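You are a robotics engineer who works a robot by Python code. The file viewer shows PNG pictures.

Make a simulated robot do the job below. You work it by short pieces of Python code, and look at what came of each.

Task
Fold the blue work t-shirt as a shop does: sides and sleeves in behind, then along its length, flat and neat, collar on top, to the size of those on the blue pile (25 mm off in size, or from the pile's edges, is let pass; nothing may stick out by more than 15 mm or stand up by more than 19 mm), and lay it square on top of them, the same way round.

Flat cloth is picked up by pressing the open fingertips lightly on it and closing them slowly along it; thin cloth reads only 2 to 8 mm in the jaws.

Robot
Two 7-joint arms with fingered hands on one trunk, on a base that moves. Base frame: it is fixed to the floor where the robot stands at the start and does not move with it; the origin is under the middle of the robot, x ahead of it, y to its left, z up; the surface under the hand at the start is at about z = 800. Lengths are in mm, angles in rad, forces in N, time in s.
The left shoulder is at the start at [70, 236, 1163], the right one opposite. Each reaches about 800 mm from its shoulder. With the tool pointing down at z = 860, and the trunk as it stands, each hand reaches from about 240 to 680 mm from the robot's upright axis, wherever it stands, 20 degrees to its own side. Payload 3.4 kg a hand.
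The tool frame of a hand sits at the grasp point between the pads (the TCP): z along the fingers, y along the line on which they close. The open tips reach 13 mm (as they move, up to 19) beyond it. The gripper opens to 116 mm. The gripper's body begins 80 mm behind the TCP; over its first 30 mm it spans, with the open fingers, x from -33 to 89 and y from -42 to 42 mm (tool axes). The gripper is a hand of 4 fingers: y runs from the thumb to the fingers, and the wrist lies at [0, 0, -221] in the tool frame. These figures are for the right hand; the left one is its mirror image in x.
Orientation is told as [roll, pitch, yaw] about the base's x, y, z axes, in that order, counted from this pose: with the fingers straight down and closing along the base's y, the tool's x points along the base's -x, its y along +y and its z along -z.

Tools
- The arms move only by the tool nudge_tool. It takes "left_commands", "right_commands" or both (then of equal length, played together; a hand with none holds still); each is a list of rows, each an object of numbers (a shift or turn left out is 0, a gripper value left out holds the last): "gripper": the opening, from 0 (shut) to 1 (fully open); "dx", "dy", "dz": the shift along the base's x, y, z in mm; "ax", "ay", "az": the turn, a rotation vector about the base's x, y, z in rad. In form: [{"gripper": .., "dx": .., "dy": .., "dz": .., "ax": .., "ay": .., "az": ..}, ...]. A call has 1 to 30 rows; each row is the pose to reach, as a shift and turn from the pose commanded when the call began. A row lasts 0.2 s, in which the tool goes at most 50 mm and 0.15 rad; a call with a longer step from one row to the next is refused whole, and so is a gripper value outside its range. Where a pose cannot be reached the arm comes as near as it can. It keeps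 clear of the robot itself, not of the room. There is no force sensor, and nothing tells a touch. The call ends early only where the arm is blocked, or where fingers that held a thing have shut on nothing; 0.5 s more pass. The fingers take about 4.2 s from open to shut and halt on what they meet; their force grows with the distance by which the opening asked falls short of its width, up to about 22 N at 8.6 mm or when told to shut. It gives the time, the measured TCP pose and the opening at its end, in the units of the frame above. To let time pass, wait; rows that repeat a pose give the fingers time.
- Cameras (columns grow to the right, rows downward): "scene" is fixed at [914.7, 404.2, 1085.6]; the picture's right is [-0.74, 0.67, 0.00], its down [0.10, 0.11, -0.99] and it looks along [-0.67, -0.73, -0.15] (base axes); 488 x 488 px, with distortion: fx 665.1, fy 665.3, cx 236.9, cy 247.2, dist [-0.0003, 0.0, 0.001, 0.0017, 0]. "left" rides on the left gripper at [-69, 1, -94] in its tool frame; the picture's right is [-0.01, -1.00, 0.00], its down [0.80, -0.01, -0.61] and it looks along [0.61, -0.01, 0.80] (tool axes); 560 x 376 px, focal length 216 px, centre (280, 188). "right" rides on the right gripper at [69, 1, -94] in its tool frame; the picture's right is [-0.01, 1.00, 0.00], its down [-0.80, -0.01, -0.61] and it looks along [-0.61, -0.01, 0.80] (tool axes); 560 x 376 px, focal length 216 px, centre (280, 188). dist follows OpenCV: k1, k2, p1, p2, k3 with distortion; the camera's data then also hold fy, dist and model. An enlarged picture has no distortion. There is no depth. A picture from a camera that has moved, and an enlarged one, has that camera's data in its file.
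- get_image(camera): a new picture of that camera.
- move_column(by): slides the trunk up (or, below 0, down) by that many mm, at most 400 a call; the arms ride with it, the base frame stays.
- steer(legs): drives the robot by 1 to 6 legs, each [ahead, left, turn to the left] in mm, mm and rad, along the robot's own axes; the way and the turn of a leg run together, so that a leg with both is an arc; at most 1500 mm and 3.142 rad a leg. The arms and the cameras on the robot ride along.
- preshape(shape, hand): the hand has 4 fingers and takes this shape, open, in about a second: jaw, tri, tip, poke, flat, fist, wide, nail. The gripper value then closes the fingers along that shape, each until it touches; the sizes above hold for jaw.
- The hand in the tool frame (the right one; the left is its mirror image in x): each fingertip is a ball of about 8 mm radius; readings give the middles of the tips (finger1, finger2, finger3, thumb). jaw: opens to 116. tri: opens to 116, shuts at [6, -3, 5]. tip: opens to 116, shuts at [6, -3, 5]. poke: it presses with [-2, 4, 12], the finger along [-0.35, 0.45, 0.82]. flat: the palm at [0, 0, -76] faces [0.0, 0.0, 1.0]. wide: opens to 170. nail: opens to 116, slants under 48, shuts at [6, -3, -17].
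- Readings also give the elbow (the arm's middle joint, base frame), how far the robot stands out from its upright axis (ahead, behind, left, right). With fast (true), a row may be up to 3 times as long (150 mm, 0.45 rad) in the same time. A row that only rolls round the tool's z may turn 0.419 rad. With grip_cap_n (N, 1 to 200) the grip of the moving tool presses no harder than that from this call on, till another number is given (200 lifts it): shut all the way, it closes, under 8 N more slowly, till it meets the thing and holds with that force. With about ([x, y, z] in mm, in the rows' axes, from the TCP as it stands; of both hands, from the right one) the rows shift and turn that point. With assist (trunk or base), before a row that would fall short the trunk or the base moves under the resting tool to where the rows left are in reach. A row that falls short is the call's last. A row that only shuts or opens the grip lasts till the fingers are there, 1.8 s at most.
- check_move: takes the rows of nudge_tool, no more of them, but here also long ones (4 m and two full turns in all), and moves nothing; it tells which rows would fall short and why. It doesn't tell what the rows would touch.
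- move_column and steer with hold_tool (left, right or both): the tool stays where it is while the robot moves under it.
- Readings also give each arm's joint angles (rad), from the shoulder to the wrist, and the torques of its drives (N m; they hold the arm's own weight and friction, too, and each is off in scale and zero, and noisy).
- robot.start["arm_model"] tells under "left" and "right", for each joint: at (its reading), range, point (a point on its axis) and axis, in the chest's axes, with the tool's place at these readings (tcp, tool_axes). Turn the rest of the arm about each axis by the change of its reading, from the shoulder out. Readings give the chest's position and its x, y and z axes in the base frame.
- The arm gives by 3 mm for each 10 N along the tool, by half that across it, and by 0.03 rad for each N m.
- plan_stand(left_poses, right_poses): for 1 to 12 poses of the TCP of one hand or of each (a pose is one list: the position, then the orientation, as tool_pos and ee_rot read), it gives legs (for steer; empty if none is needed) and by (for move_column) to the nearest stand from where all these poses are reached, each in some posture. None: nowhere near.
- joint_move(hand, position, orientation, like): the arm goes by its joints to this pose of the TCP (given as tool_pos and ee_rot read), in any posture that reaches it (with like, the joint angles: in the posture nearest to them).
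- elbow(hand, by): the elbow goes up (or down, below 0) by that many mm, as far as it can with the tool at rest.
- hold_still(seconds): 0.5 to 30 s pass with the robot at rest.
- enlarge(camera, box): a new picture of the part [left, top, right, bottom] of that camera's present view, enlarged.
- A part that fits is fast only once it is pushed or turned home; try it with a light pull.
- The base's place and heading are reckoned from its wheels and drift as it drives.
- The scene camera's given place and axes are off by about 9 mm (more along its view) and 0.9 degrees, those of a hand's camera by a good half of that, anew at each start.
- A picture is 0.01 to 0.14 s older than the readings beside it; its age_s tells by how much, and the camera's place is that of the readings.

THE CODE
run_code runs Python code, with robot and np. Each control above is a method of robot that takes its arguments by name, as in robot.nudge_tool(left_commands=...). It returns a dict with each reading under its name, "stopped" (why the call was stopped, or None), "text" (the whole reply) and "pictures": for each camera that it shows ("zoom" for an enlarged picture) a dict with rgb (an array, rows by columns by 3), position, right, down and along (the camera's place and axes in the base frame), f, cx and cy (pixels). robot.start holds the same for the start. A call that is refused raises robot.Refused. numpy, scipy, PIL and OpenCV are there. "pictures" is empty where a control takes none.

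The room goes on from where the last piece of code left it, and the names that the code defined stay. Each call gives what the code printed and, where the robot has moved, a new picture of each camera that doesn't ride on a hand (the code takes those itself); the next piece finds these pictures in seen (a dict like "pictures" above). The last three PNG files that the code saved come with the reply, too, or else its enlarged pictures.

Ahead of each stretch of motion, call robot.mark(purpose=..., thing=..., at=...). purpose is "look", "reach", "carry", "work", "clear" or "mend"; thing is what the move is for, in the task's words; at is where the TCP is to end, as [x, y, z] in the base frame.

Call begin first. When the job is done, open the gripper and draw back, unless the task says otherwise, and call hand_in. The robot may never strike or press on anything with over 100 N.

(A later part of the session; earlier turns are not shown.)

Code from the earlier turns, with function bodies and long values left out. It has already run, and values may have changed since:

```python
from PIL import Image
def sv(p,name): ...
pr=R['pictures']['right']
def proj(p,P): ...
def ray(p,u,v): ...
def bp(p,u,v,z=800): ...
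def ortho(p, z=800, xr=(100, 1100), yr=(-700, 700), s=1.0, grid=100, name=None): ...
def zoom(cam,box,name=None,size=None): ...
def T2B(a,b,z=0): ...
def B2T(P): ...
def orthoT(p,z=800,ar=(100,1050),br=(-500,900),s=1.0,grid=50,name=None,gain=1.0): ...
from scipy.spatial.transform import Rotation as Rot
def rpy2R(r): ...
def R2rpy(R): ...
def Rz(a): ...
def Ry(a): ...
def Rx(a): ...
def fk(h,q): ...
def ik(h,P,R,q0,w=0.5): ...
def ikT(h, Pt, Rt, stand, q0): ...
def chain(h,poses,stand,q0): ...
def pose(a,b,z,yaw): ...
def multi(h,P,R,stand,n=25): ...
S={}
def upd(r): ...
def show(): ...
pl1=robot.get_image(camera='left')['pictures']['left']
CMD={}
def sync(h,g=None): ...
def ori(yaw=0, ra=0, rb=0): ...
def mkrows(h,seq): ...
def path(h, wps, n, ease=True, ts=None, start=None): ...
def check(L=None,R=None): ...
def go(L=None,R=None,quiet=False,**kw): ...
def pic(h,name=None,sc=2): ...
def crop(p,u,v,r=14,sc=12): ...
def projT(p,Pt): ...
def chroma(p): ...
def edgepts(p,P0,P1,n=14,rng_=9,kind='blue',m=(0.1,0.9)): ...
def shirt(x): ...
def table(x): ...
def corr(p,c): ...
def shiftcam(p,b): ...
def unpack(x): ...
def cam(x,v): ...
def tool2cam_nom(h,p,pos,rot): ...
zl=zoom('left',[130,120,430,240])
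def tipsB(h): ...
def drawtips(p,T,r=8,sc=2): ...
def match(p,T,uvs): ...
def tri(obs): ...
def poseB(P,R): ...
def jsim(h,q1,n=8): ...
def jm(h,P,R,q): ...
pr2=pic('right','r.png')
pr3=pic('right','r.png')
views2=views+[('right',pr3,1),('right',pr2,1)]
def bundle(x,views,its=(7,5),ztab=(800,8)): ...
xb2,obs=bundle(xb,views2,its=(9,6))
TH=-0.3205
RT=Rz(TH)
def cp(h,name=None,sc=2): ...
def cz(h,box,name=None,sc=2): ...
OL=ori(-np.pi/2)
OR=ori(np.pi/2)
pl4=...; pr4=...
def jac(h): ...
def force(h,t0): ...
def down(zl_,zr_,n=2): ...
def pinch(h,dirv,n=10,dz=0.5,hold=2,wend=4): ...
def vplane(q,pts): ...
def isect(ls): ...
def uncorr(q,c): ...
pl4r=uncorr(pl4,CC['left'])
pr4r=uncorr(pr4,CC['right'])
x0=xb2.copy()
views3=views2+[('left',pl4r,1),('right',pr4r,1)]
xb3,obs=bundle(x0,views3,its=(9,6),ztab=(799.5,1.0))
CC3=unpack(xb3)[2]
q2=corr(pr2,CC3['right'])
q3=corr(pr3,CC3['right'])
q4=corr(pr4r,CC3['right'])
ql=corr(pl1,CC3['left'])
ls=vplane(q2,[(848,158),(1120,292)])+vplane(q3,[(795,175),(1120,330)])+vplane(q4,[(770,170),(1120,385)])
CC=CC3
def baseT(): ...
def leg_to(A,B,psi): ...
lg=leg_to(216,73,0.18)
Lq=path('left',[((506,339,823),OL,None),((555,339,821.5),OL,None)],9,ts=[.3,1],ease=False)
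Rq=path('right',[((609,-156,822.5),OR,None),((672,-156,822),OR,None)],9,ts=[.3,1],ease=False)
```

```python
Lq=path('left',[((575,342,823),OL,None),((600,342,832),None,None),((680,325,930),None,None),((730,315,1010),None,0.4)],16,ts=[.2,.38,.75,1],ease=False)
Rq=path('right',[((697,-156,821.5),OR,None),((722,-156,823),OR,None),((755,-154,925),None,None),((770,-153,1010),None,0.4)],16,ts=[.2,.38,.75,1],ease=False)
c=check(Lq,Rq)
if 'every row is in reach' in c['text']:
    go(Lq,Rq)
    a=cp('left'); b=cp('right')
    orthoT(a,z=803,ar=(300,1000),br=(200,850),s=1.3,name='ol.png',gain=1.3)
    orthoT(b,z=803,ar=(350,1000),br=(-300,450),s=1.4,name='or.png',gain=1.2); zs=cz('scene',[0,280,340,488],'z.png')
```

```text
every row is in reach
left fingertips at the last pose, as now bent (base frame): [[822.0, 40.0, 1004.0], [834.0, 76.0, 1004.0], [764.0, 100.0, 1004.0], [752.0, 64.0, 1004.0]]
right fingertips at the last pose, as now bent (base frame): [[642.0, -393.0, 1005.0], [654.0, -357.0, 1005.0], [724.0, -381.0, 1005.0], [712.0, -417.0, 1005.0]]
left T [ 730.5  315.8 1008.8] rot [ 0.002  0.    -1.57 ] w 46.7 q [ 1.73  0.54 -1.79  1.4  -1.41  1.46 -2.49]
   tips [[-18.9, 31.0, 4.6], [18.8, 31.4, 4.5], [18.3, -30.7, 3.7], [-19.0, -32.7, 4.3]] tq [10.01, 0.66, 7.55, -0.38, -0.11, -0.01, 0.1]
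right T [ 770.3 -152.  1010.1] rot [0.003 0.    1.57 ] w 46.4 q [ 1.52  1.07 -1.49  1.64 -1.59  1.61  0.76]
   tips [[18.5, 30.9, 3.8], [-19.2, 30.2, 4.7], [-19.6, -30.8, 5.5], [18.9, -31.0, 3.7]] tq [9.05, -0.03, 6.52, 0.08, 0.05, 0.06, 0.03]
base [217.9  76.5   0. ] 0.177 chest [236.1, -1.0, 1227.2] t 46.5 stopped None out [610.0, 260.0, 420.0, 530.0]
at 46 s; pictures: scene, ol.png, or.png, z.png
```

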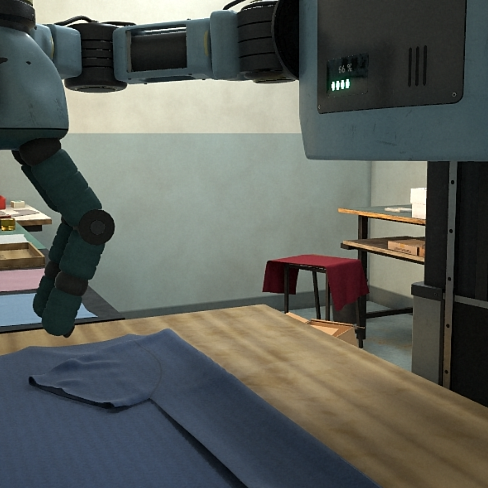

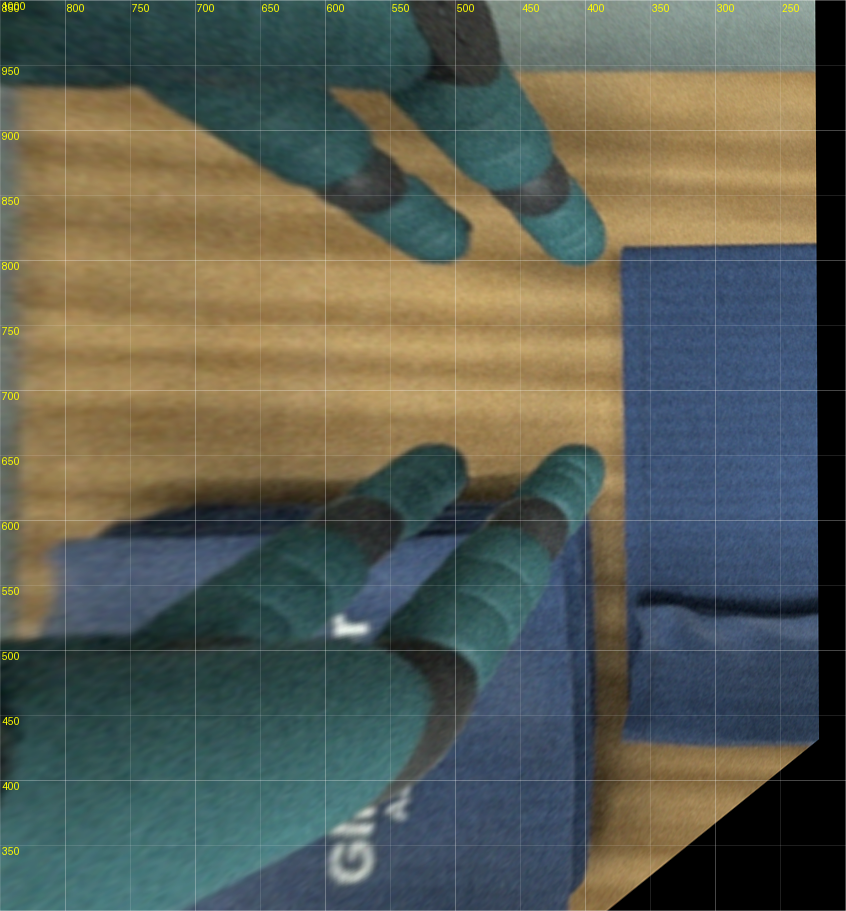

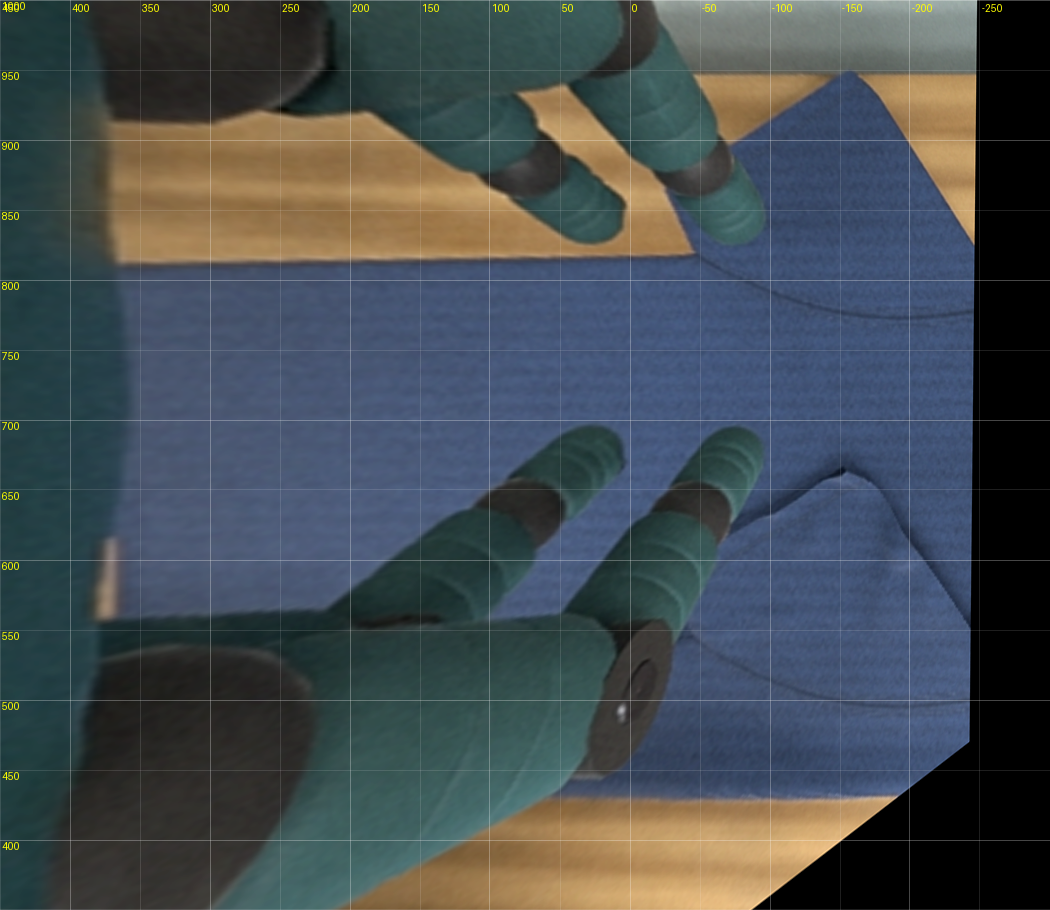

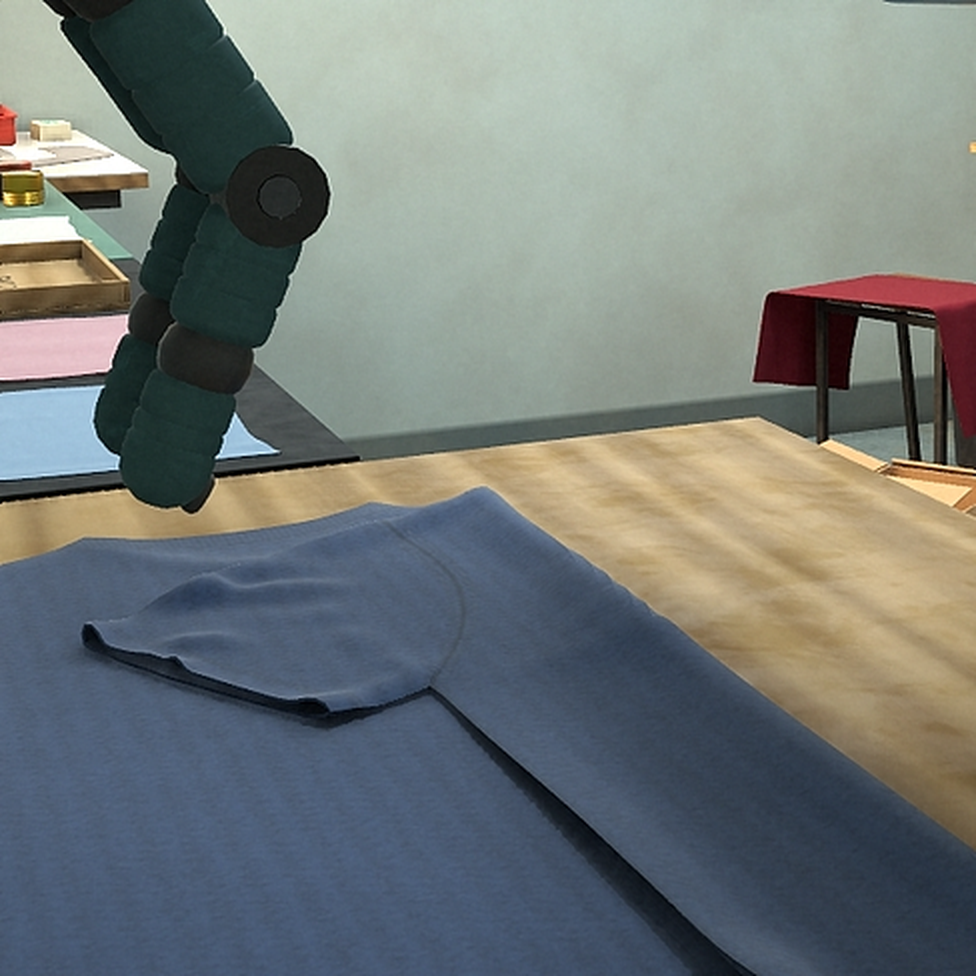

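```python
pl5,pr5=a,b
zl5=cz('left',[280,130,500,300])
vs=[corr(pl1,CC['left']),corr(zl,CC['left']),zl5,corr(pr,CC['right'])]
ims=[orthoT(v,z=851,ar=(300,660),br=(350,780),s=1.6,gain=1.4) for v in vs]
W,H=ims[0].size; m=Image.new('RGB',(2*W,2*H))
for i,im in enumerate(ims): m.paste(im,((i%2)*W,(i//2)*H))
m.save('a.png')
orthoT(corr(seen['scene'],CC['scene']),z=812,ar=(350,800),br=(-350,400),s=1.6,name='os.png',gain=1.3)
```

```text
at 46 s; pictures: a.png, os.png
```

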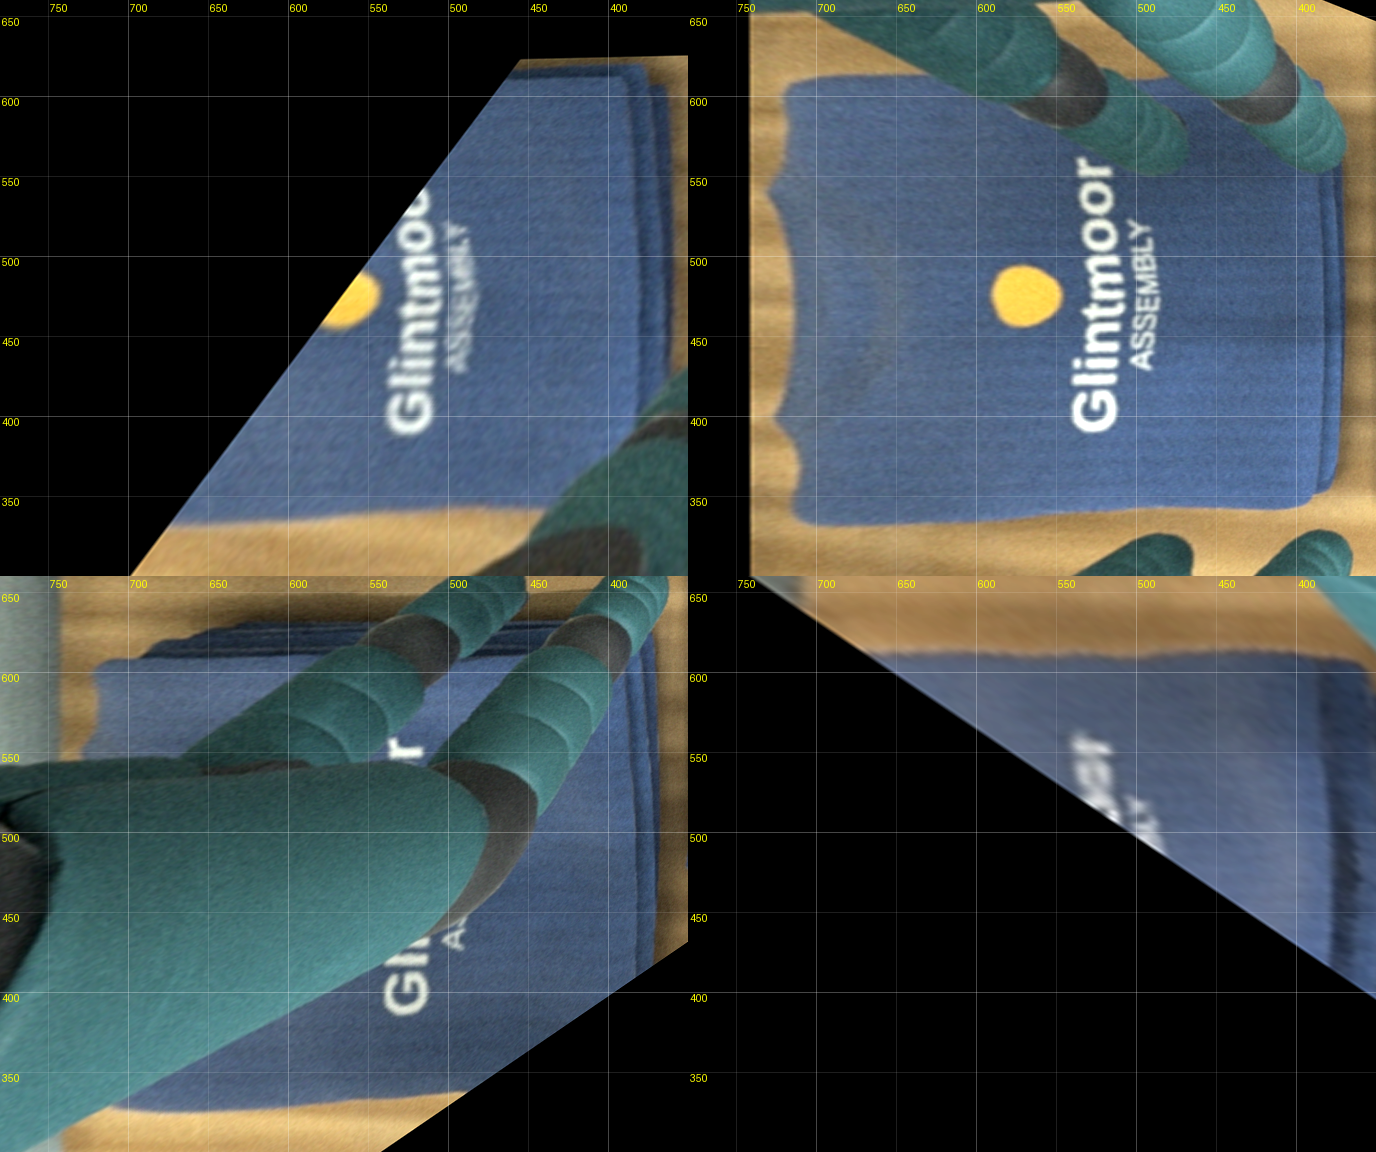

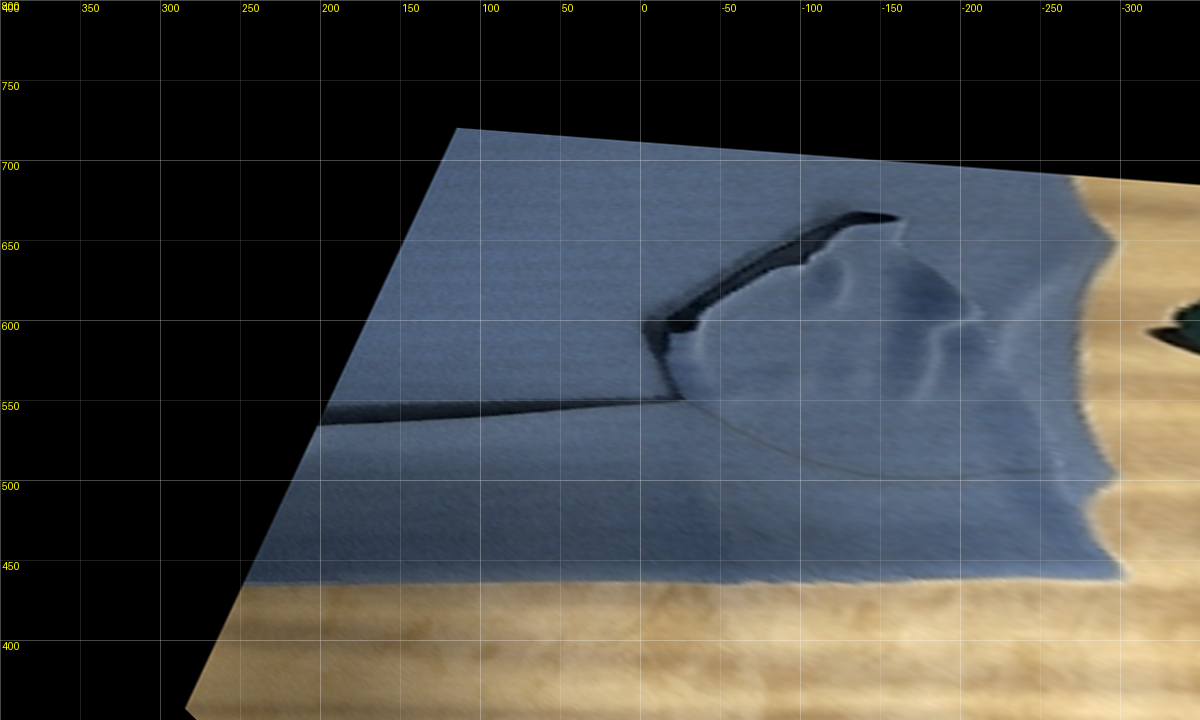

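```python
robot.mark(purpose='reach',thing='far hem corner and far sleeve of the blue t-shirt',at=list(T2B(900,-145,815)))
upd(robot.move_column(by=-145)); sync('left'); sync('right'); show()
Lq=path('left',[((770,338,842),OL,None),((783,342,821),OL,32/116)],8,ts=[.65,1])
Rq=path('right',[((870,-146,845),OR,None),((900,-145,821),OR,34/116)],8,ts=[.65,1])
c=check(Lq,Rq)
if 'every row is in reach' in c['text']:
    go(Lq,Rq)
    a=cp('left','l.png'); b=cp('right','r.png')
```

```text
left T [730.5 315.6 864.8] rot [ 0.003  0.    -1.57 ] w 46.7 q [ 1.75  0.53 -1.82  1.39 -1.4   1.44 -2.49]
   tips [[-18.9, 31.0, 4.6], [18.8, 31.4, 4.5], [18.3, -30.7, 3.7], [-19.0, -32.7, 4.3]] tq [9.81, 0.78, 8.02, -0.92, -0.11, -0.09, 0.05]
right T [ 770.  -151.9  865.9] rot [0.003 0.    1.57 ] w 46.4 q [ 1.55  1.07 -1.52  1.64 -1.58  1.6   0.76]
   tips [[18.5, 30.9, 3.8], [-19.2, 30.2, 4.7], [-19.6, -30.8, 5.5], [18.9, -31.0, 3.7]] tq [8.43, -0.18, 6.18, -0.26, 0.01, -0.09, -0.05]
base [217.9  76.5   0. ] 0.177 chest [235.5, -0.9, 1082.3] t 48.7 stopped None out [610.0, 260.0, 420.0, 530.0]
every row is in reach
left fingertips at the last pose, as now bent (base frame): [[874.0, 51.0, 816.0], [886.0, 87.0, 816.0], [827.0, 106.0, 817.0], [814.0, 70.0, 817.0]]
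right fingertips at the last pose, as now bent (base frame): [[773.0, -430.0, 816.0], [785.0, -394.0, 815.0], [844.0, -413.0, 816.0], [832.0, -449.0, 817.0]]
left T [782.6 342.4 820.1] rot [-0.002 -0.002 -1.572] w 31.5 q [ 1.62  0.38 -1.82  1.   -1.4   1.4  -2.72]
   tips [[-19.0, 23.2, 5.1], [19.9, 23.8, 5.1], [19.1, -24.2, 5.0], [-19.0, -24.8, 4.7]] tq [10.97, -0.02, 6.57, -0.8, -0.02, 0.04, 0.04]
right T [ 900.  -146.   820.8] rot [-0.005 -0.003  1.57 ] w 34.2 q [ 1.49  0.53 -1.53  0.66 -1.62  1.51  0.31]
   tips [[18.3, 25.3, 5.1], [-19.7, 23.8, 5.0], [-18.9, -25.5, 5.0], [19.1, -25.8, 4.1]] tq [12.63, 0.66, 4.02, 0.29, 0.04, 0.07, -0.02]
base [217.9  76.5   0. ] 0.177 chest [236.4, -0.8, 1082.4] t 51.6 stopped None out [690.0, 260.0, 380.0, 430.0]
at 52 s; pictures: scene, l.png, r.png
```

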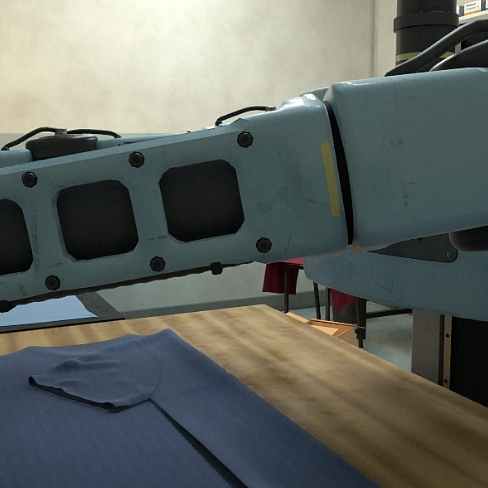

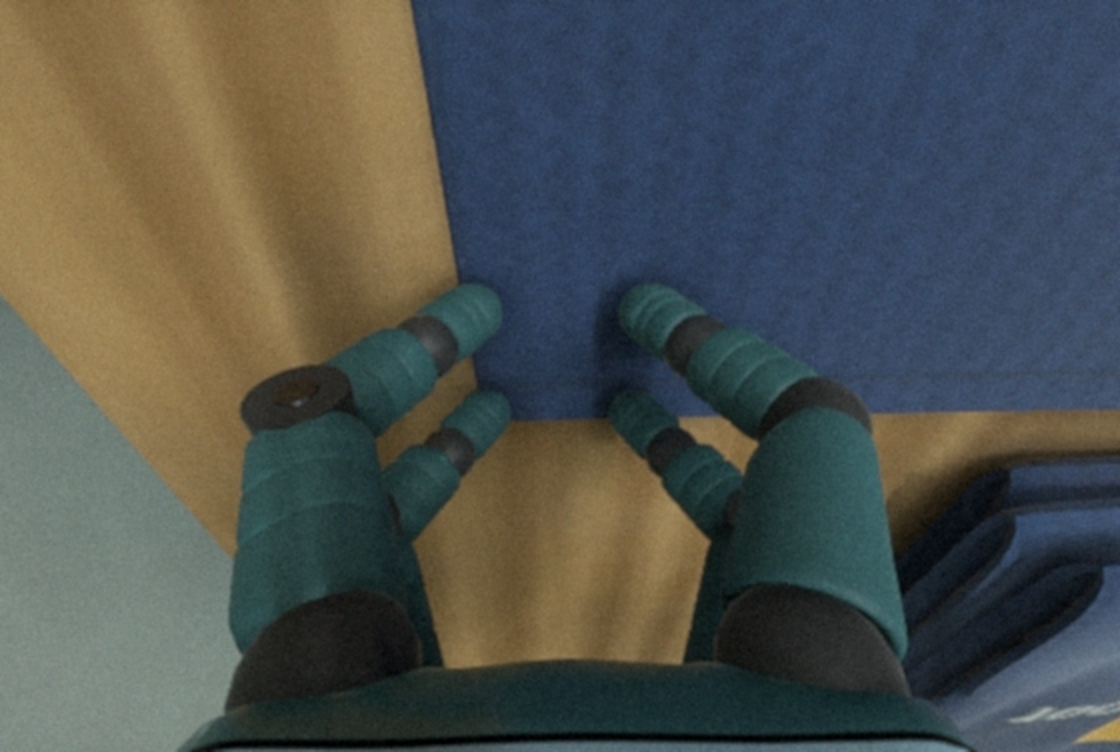

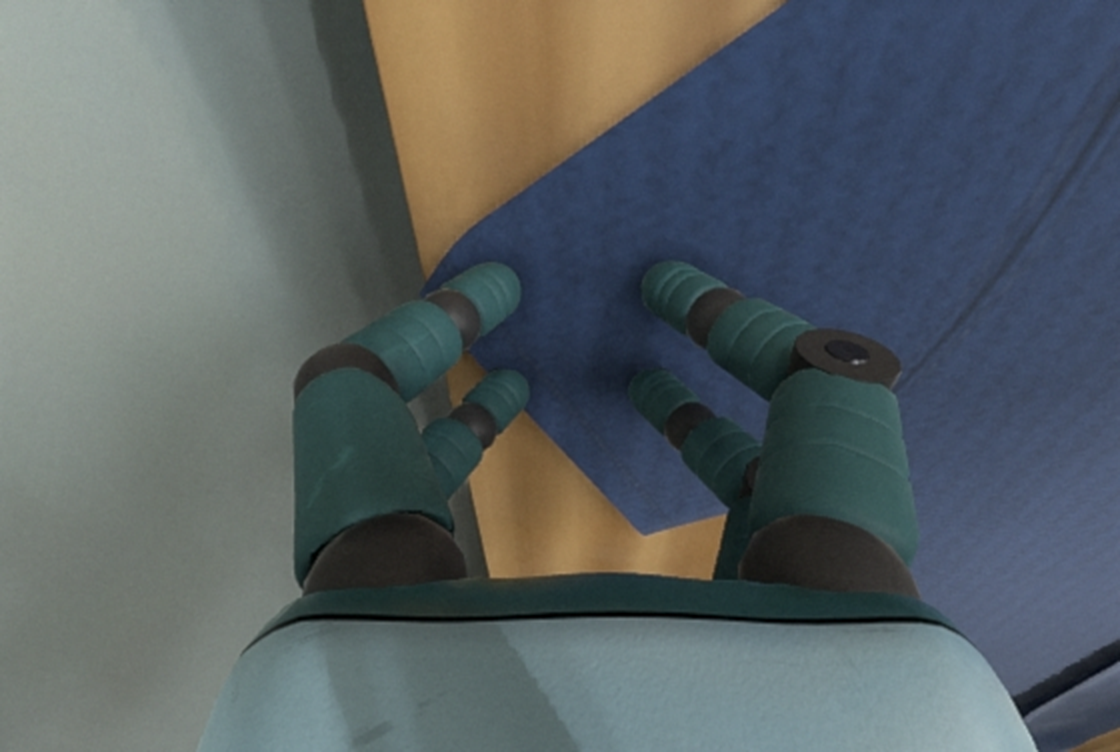

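```python
T0={h:np.array(S[h+'_joint torques']) for h in CMD}
go(path('left',[((781,342,812),None,None)],3,ease=False),path('right',[((900,-146,812),None,None)],3,ease=False),quiet=True)
zz={}
for h in CMD:
    zz[h]=S[h+'_tool_pos'][2]; print(h,np.round(RT.T@S[h+'_tool_pos'],1),np.round(force(h,T0[h]),1),S[h+'_fingertips'])
if min(zz.values())>813.0:
    robot.mark(purpose='work',thing='pinch the far hem corner and the far sleeve',at=list(T2B(885,-146,813)))
    go(pinch('left',(-1,0,0),n=9,hold=1),pinch('right',(-1,0,0),n=9,hold=1))
a=cz('left',[180,100,380,250],'l.png'); b=cz('right',[180,90,400,250],'r.png')
```

```text
left [780.8 342.1 815.4] [1.2 0.4 5.7] [[-19.0, 23.2, 5.1], [19.9, 23.8, 5.1], [18.9, -22.9, 3.5], [-18.4, -23.1, 4.3]]
right [ 899.4 -145.5  814.9] [ 1.  -0.1  6.8] [[18.7, 23.9, 4.1], [-18.9, 23.9, 3.8], [-18.9, -25.5, 5.0], [19.1, -25.8, 4.1]]
left T [766.6 342.1 813.9] rot [-0.002 -0.002 -1.57 ] w 12.2 q [ 1.62  0.44 -1.83  1.12 -1.42  1.38 -2.66]
   tips [[-18.6, 6.0, 0.4], [18.6, 7.6, 2.0], [18.7, -7.1, 1.9], [-17.8, -10.1, 1.6]] tq [8.85, 0.2, 5.61, -0.07, 0.03, 0.23, 0.1]
right T [ 884.8 -146.1  813.2] rot [-0.007 -0.005  1.572] w 10.6 q [ 1.47  0.63 -1.53  0.84 -1.62  1.49  0.4 ]
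   tips [[19.3, 3.6, 0.2], [-19.0, 7.4, 2.7], [-18.1, -8.3, 1.7], [18.6, -6.4, 1.1]] tq [9.86, 0.33, 3.69, -0.07, 0.14, 0.29, -0.09]
base [217.9  76.5   0. ] 0.177 chest [235.5, -0.7, 1082.4] t 55.4 stopped None out [670.0, 260.0, 400.0, 430.0]
at 55 s; pictures: scene, l.png, r.png
```

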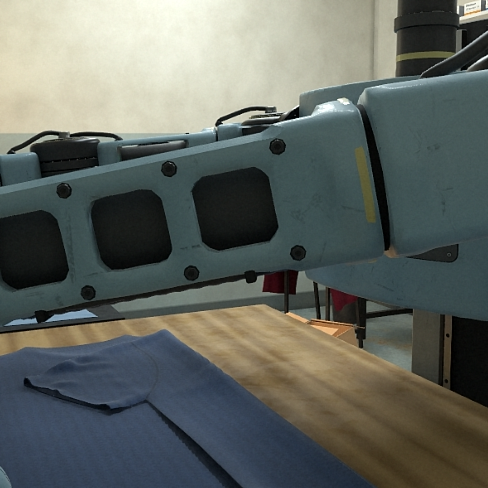

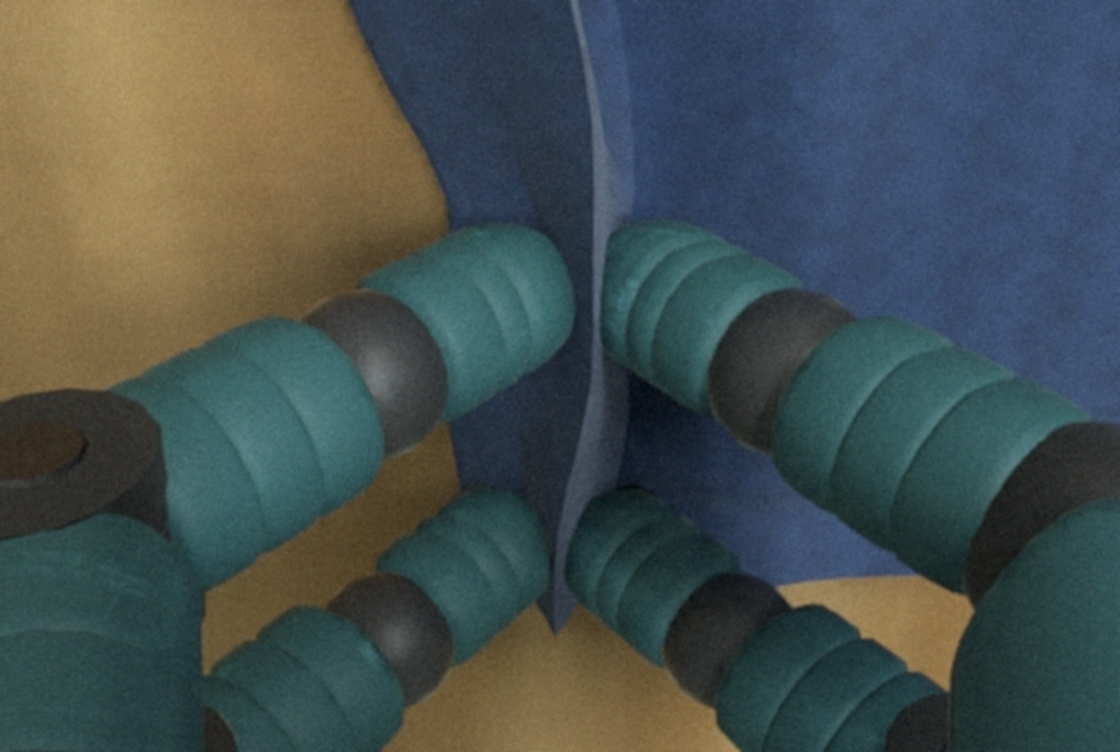

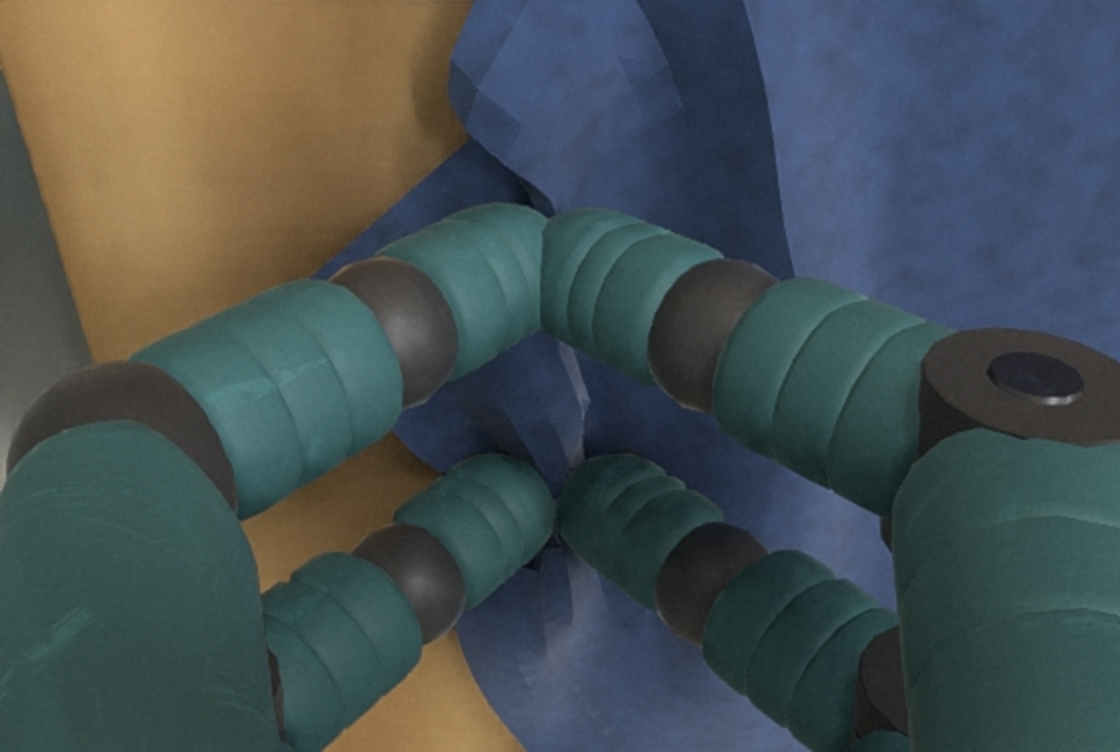

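```python
robot.mark(purpose='work',thing='fold the far side and sleeve in',at=list(T2B(724,-146,955)))
Lq=path('left',[((757,342,826),None,0)],4,ease=False)
Rq=path('right',[((855,-146,846),None,0)],4,ease=False)
go(Lq,Rq)
a=cp('left','l.png'); b=cp('right','r.png')
```

```text
STOPPED stopped in row 4 (right hand): the held thing left the tool; the commanded pose is now the measured one
left T [756.7 342.3 825.8] rot [-0.004 -0.002 -1.57 ] w 11.8 q [ 1.66  0.48 -1.82  1.2  -1.42  1.4  -2.63]
   tips [[-19.2, 5.7, 1.9], [18.6, 7.6, 2.0], [18.7, -7.1, 1.9], [-18.2, -9.6, 2.5]] tq [10.66, 0.08, 7.33, -0.42, -0.14, -0.03, 0.1]
right T [ 854.3 -146.6  845.4] rot [-0.005 -0.004  1.57 ] w 0.0 q [ 1.51  0.78 -1.52  1.14 -1.62  1.56  0.53]
   tips [[18.5, 6.3, 6.7], [-18.5, 12.7, 3.3], [-19.3, -13.2, 3.1], [18.8, -7.5, 6.1]] tq [10.53, 0.05, 5.8, -0.1, 0.1, 0.05, -0.07]
base [217.9  76.5   0. ] 0.177 chest [236.3, -0.9, 1082.4] t 56.9 stopped stopped in row 4 (right hand): the held thing left the tool; the commanded pose is now the measured one out [640.0, 260.0, 410.0, 470.0]
at 57 s; pictures: scene, l.png, r.png
```

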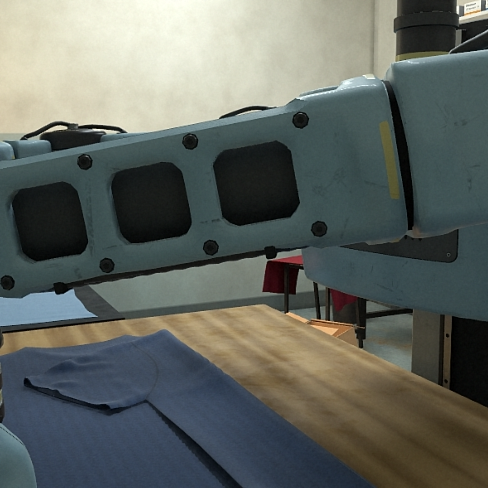

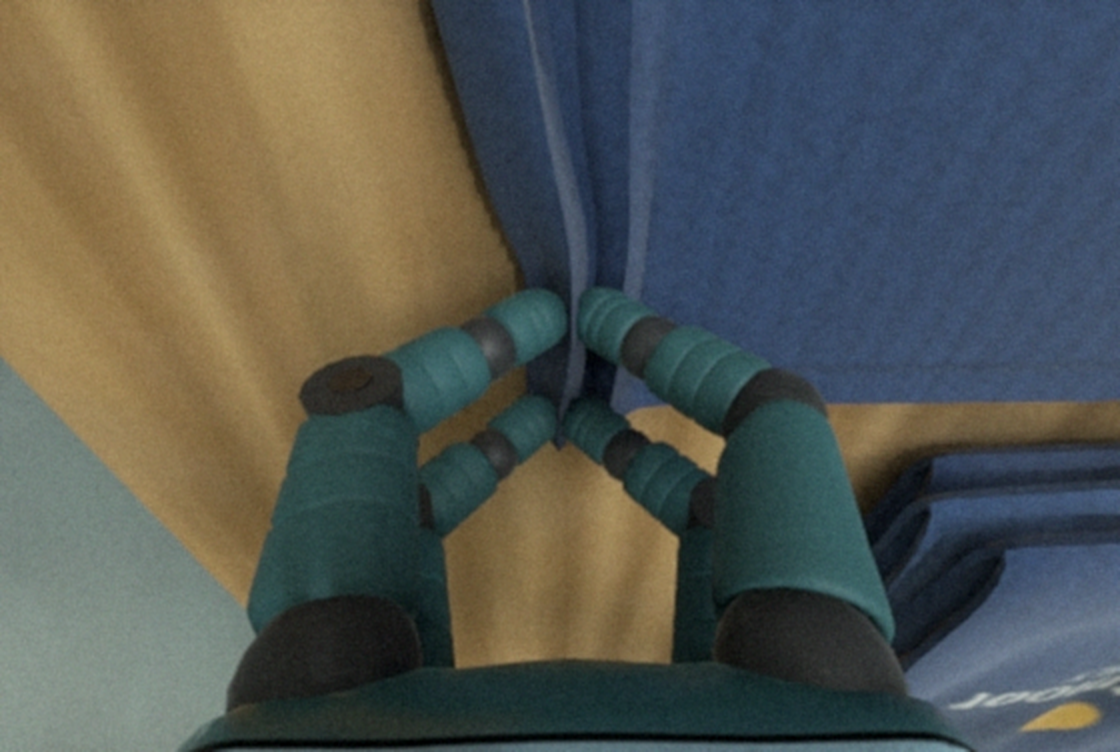

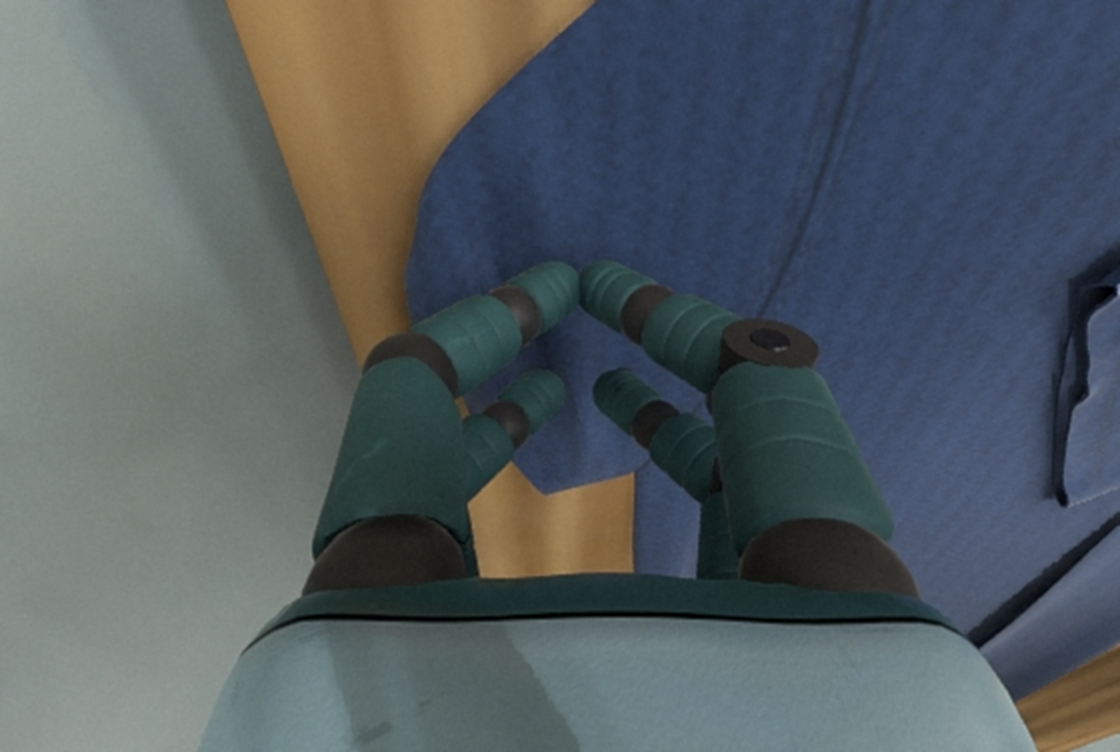

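```python
orthoT(b,z=806,ar=(700,980),br=(-260,60),s=3.2,name='or.png',gain=1.3)
z3=cz('right',[160,20,340,260],'r.png')
```

```text
at 57 s; pictures: or.png, r.png
```

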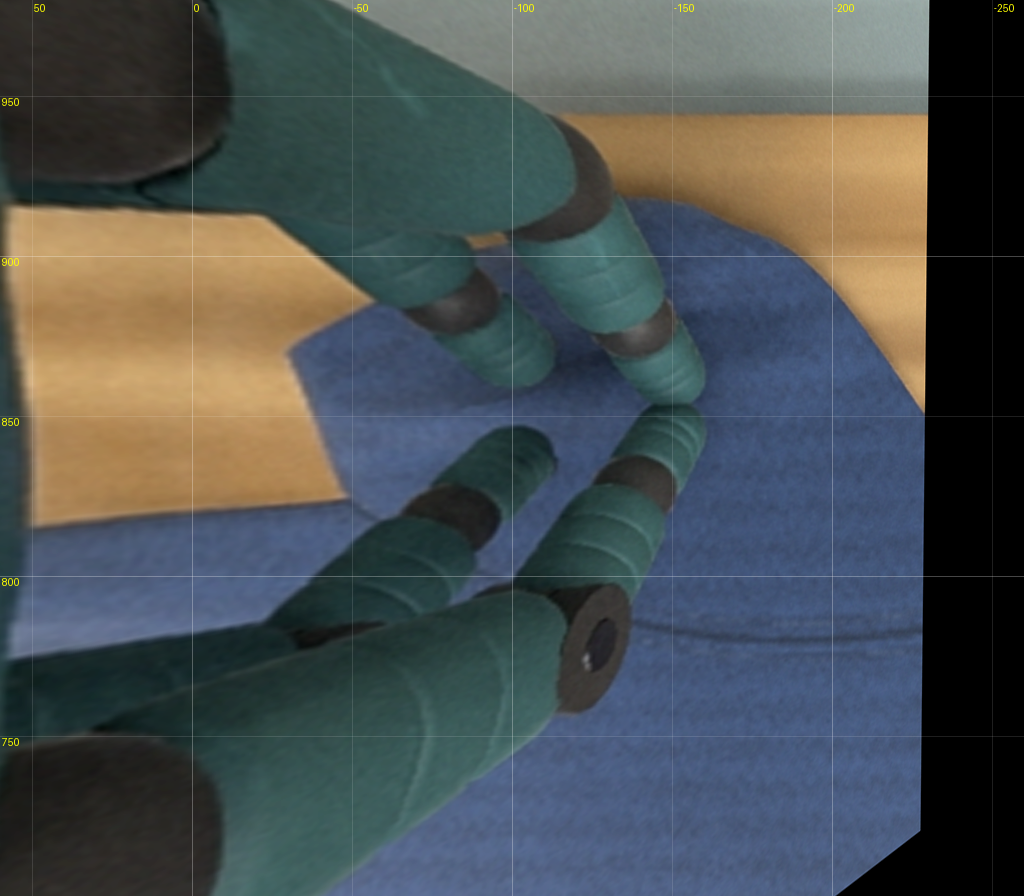

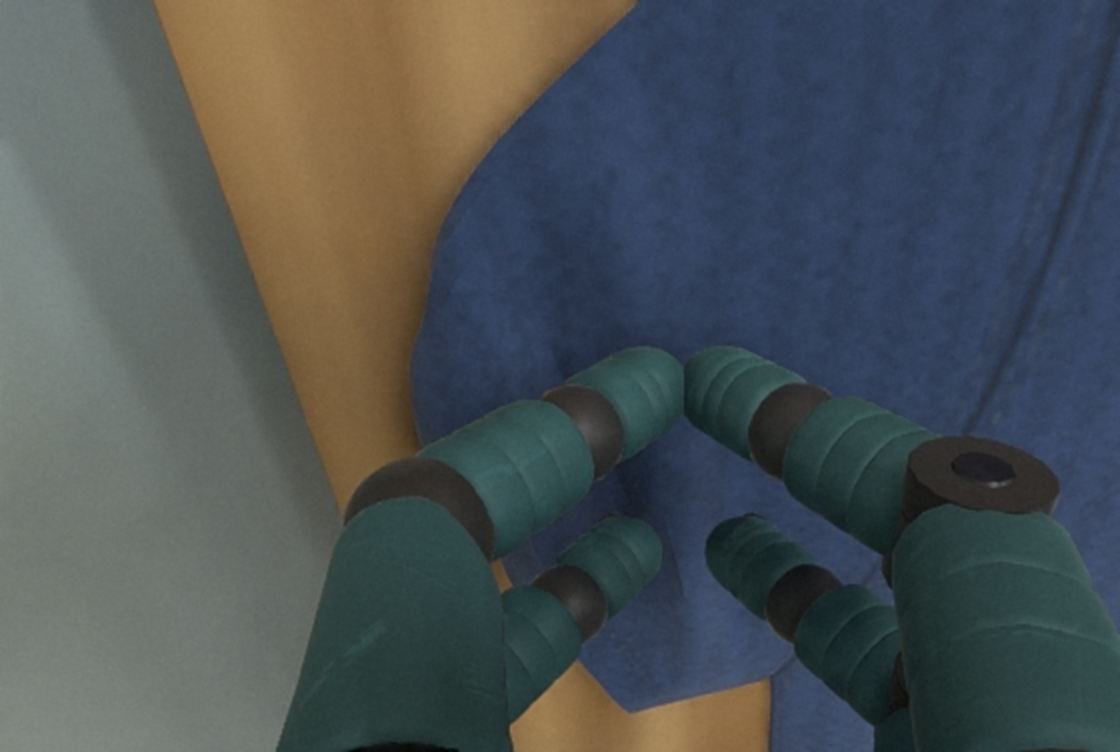

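```python
robot.mark(purpose='mend',thing='grip the far sleeve anew',at=list(T2B(894,-145,812)))
ORt=ori(np.pi/2,0,0.025)
Rq=path('right',[((890,-145,842),ORt,46/116),((894,-145,822),None,48/116)],12,ts=[.72,1],ease=False)
c=check(None,Rq)
if 'every row is in reach' in c['text']:
    go(None,Rq); b=cz('right',[170,60,410,260],'r.png')
```

```text
every row is in reach
right fingertips at the last pose, as now bent (base frame): [[792.0, -436.0, 816.0], [798.0, -398.0, 818.0], [822.0, -405.0, 818.0], [804.0, -440.0, 816.0]]
left T [756.5 342.5 825.7] rot [-0.002 -0.002 -1.572] w 11.8 q [ 1.66  0.49 -1.82  1.21 -1.42  1.4  -2.62]
   tips [[-19.2, 5.7, 1.9], [18.6, 7.6, 2.0], [18.7, -7.1, 1.9], [-18.2, -9.6, 2.5]] tq [10.78, 0.7, 7.04, -0.38, -0.14, 0.11, 0.08]
right T [ 894.9 -144.8  822. ] rot [0.024 0.002 1.572] w 47.1 q [ 1.49  0.52 -1.52  0.64 -1.62  1.54  0.3 ]
   tips [[19.5, 30.6, 4.8], [-19.3, 31.4, 4.1], [-19.0, -32.6, 5.2], [18.7, -32.3, 5.1]] tq [11.77, -0.1, 3.81, -0.07, 0.03, -0.09, -0.07]
base [217.9  76.5   0. ] 0.177 chest [236.4, -0.7, 1082.4] t 59.8 stopped None out [690.0, 260.0, 410.0, 430.0]
at 60 s; pictures: scene, r.png
```

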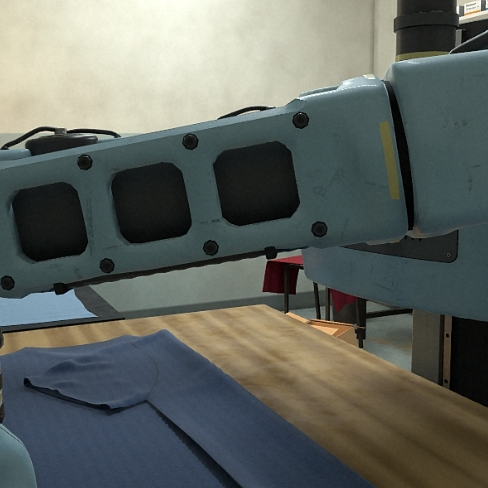

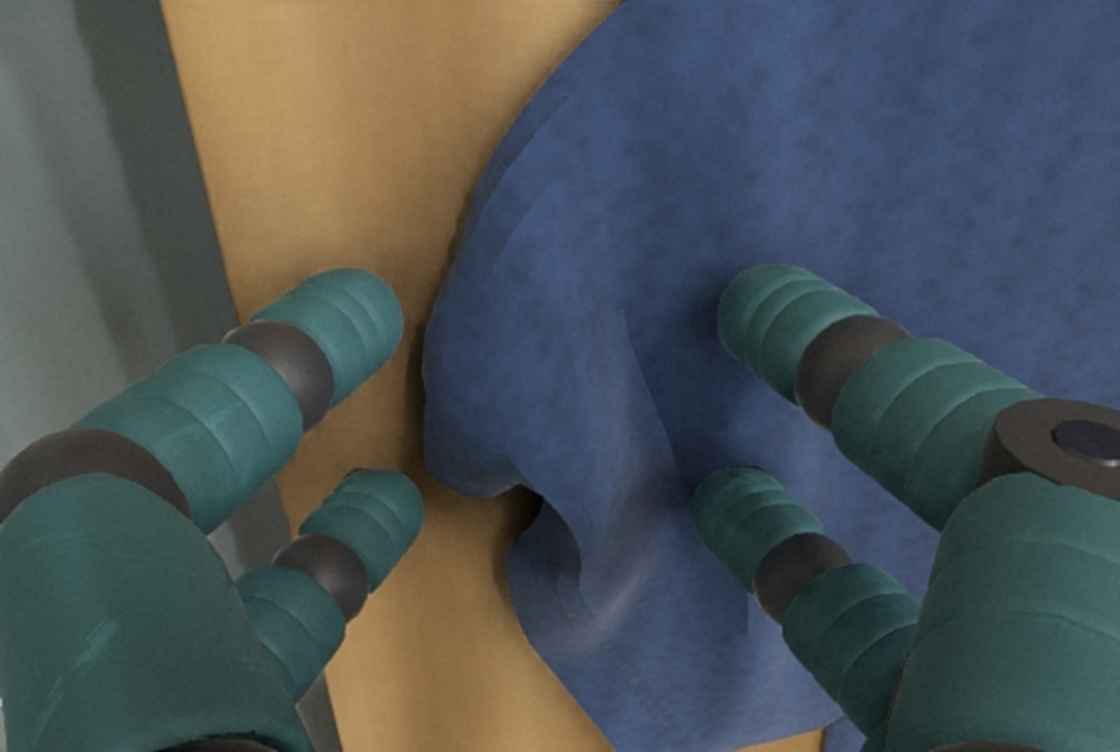

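```python
T0={h:np.array(S[h+'_joint torques']) for h in CMD}
go(None,path('right',[((894,-151,818),None,None),((894,-151,811.5),None,None)],4,ease=False),quiet=True)
h='right'; print(np.round(RT.T@S[h+'_tool_pos'],1),np.round(force(h,T0[h]),1),S[h+'_fingertips'])
def pinch(h,dirv,n=10,dz=0.5,hold=1,wend=6,lead=1.5):
    c=CMD[h]; w0=c['g']*116; out=[]
    for i in range(1,n+1):
        w=w0*(1-i/n); s=min((w0-wend)/2,w0/2*(i+lead*min(1,i/2))/n)
        out.append((c['P']+np.array(dirv,float)*s+[0,0,dz*i/n],c['R'],w/116))
    return out+[out[-1]]*hold
go(None,pinch('right',(-1,0,0),n=12,dz=0))
b=cz('right',[180,90,400,250],'r.png')
```

```text
[ 894.6 -150.9  814.1] [ 0.2 -0.7  4.8] [[19.3, 31.5, 4.5], [-19.3, 31.4, 4.1], [-19.0, -32.6, 5.2], [18.7, -32.3, 5.1]]
left T [756.4 342.4 825.8] rot [-0.002 -0.002 -1.572] w 11.8 q [ 1.66  0.48 -1.82  1.2  -1.42  1.4  -2.63]
   tips [[-19.2, 5.7, 1.9], [18.6, 7.6, 2.0], [18.7, -7.1, 1.9], [-18.2, -9.6, 2.5]] tq [10.41, -0.4, 7.57, -0.44, -0.08, -0.04, 0.08]
right T [ 873.  -151.   812.6] rot [0.024 0.002 1.572] w 13.7 q [ 1.46  0.66 -1.52  0.9  -1.62  1.52  0.42]
   tips [[18.6, 5.1, 1.2], [-18.4, 8.7, 2.0], [-19.1, -8.9, 2.0], [18.6, -9.7, 2.1]] tq [10.37, 0.18, 4.31, -0.01, 0.11, 0.08, -0.06]
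base [217.9  76.5   0. ] 0.177 chest [236.0, -0.6, 1082.5] t 64.3 stopped None out [660.0, 260.0, 410.0, 440.0]
at 64 s; pictures: scene, r.png
```

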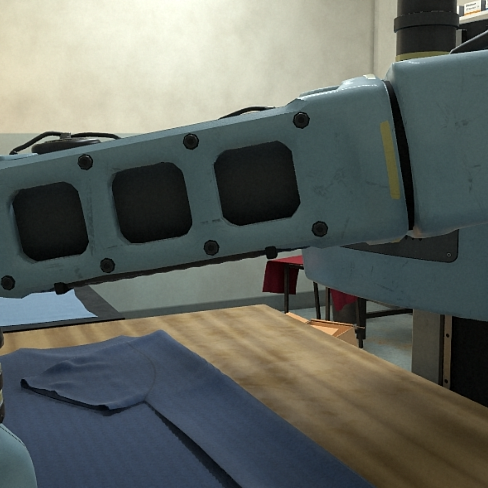

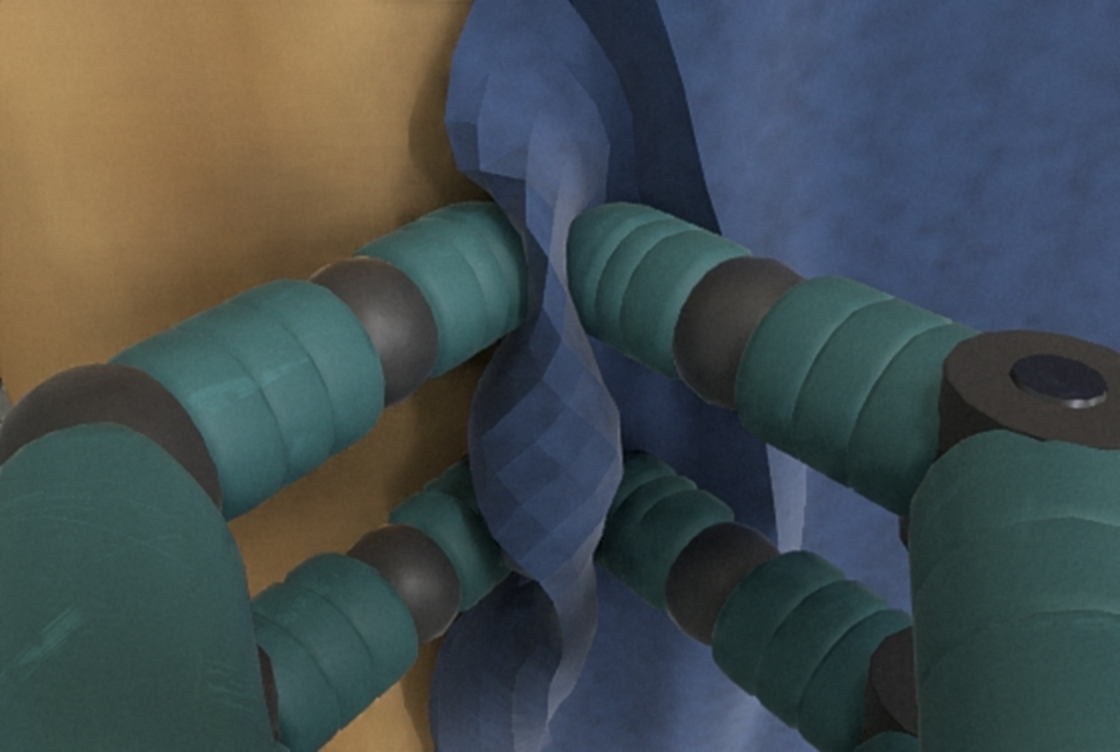

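```python
robot.mark(purpose='work',thing='fold the far side and sleeve in',at=list(T2B(725,-150,940)))
Lq=path('left',[((742,342,838),OL,0),((721,342,850),None,0)],10,ts=[.45,1])
Rq=path('right',[((812,-151,880),OR,0),((725,-151,940),None,0)],10,ts=[.45,1])
c=check(Lq,Rq)
if 'every row is in reach' in c['text']:
    r=go(Lq,Rq,quiet=True)
    if not r['stopped']:
        upd(robot.move_column(by=190,hold_tool='both')); sync('left'); sync('right')
    show()
    a=cp('left','l.png'); b=cp('right','r.png')
```

```text
every row is in reach
left fingertips at the last pose, as now bent (base frame): [[792.0, 78.0, 848.0], [806.0, 113.0, 848.0], [791.0, 118.0, 848.0], [777.0, 84.0, 847.0]]
right fingertips at the last pose, as now bent (base frame): [[629.0, -388.0, 939.0], [639.0, -351.0, 938.0], [656.0, -357.0, 938.0], [645.0, -393.0, 938.0]]
left T [721.1 341.9 849. ] rot [-0.003  0.    -1.572] w 11.8 q [ 1.38  0.46 -1.94  1.17 -1.55  1.09 -2.59]
   tips [[-19.2, 5.7, 1.9], [18.6, 7.6, 2.0], [18.7, -7.1, 1.9], [-18.2, -9.6, 2.5]] tq [10.16, 0.35, 6.44, 0.08, -0.11, -0.1, 0.08]
right T [ 726.2 -151.2  939.4] rot [0.    0.002 1.57 ] w 13.3 q [ 1.34  1.14 -1.62  1.79 -1.73  1.34  0.86]
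   tips [[18.6, 5.1, 1.2], [-18.4, 8.7, 2.0], [-19.1, -8.9, 2.0], [18.6, -9.7, 2.1]] tq [7.69, 1.08, 6.29, 0.64, 0.02, -0.02, 0.02]
base [217.9  76.5   0. ] 0.177 chest [236.1, -1.1, 1270.9] t 70.8 stopped None out [600.0, 260.0, 410.0, 540.0]
at 71 s; pictures: scene, l.png, r.png
```

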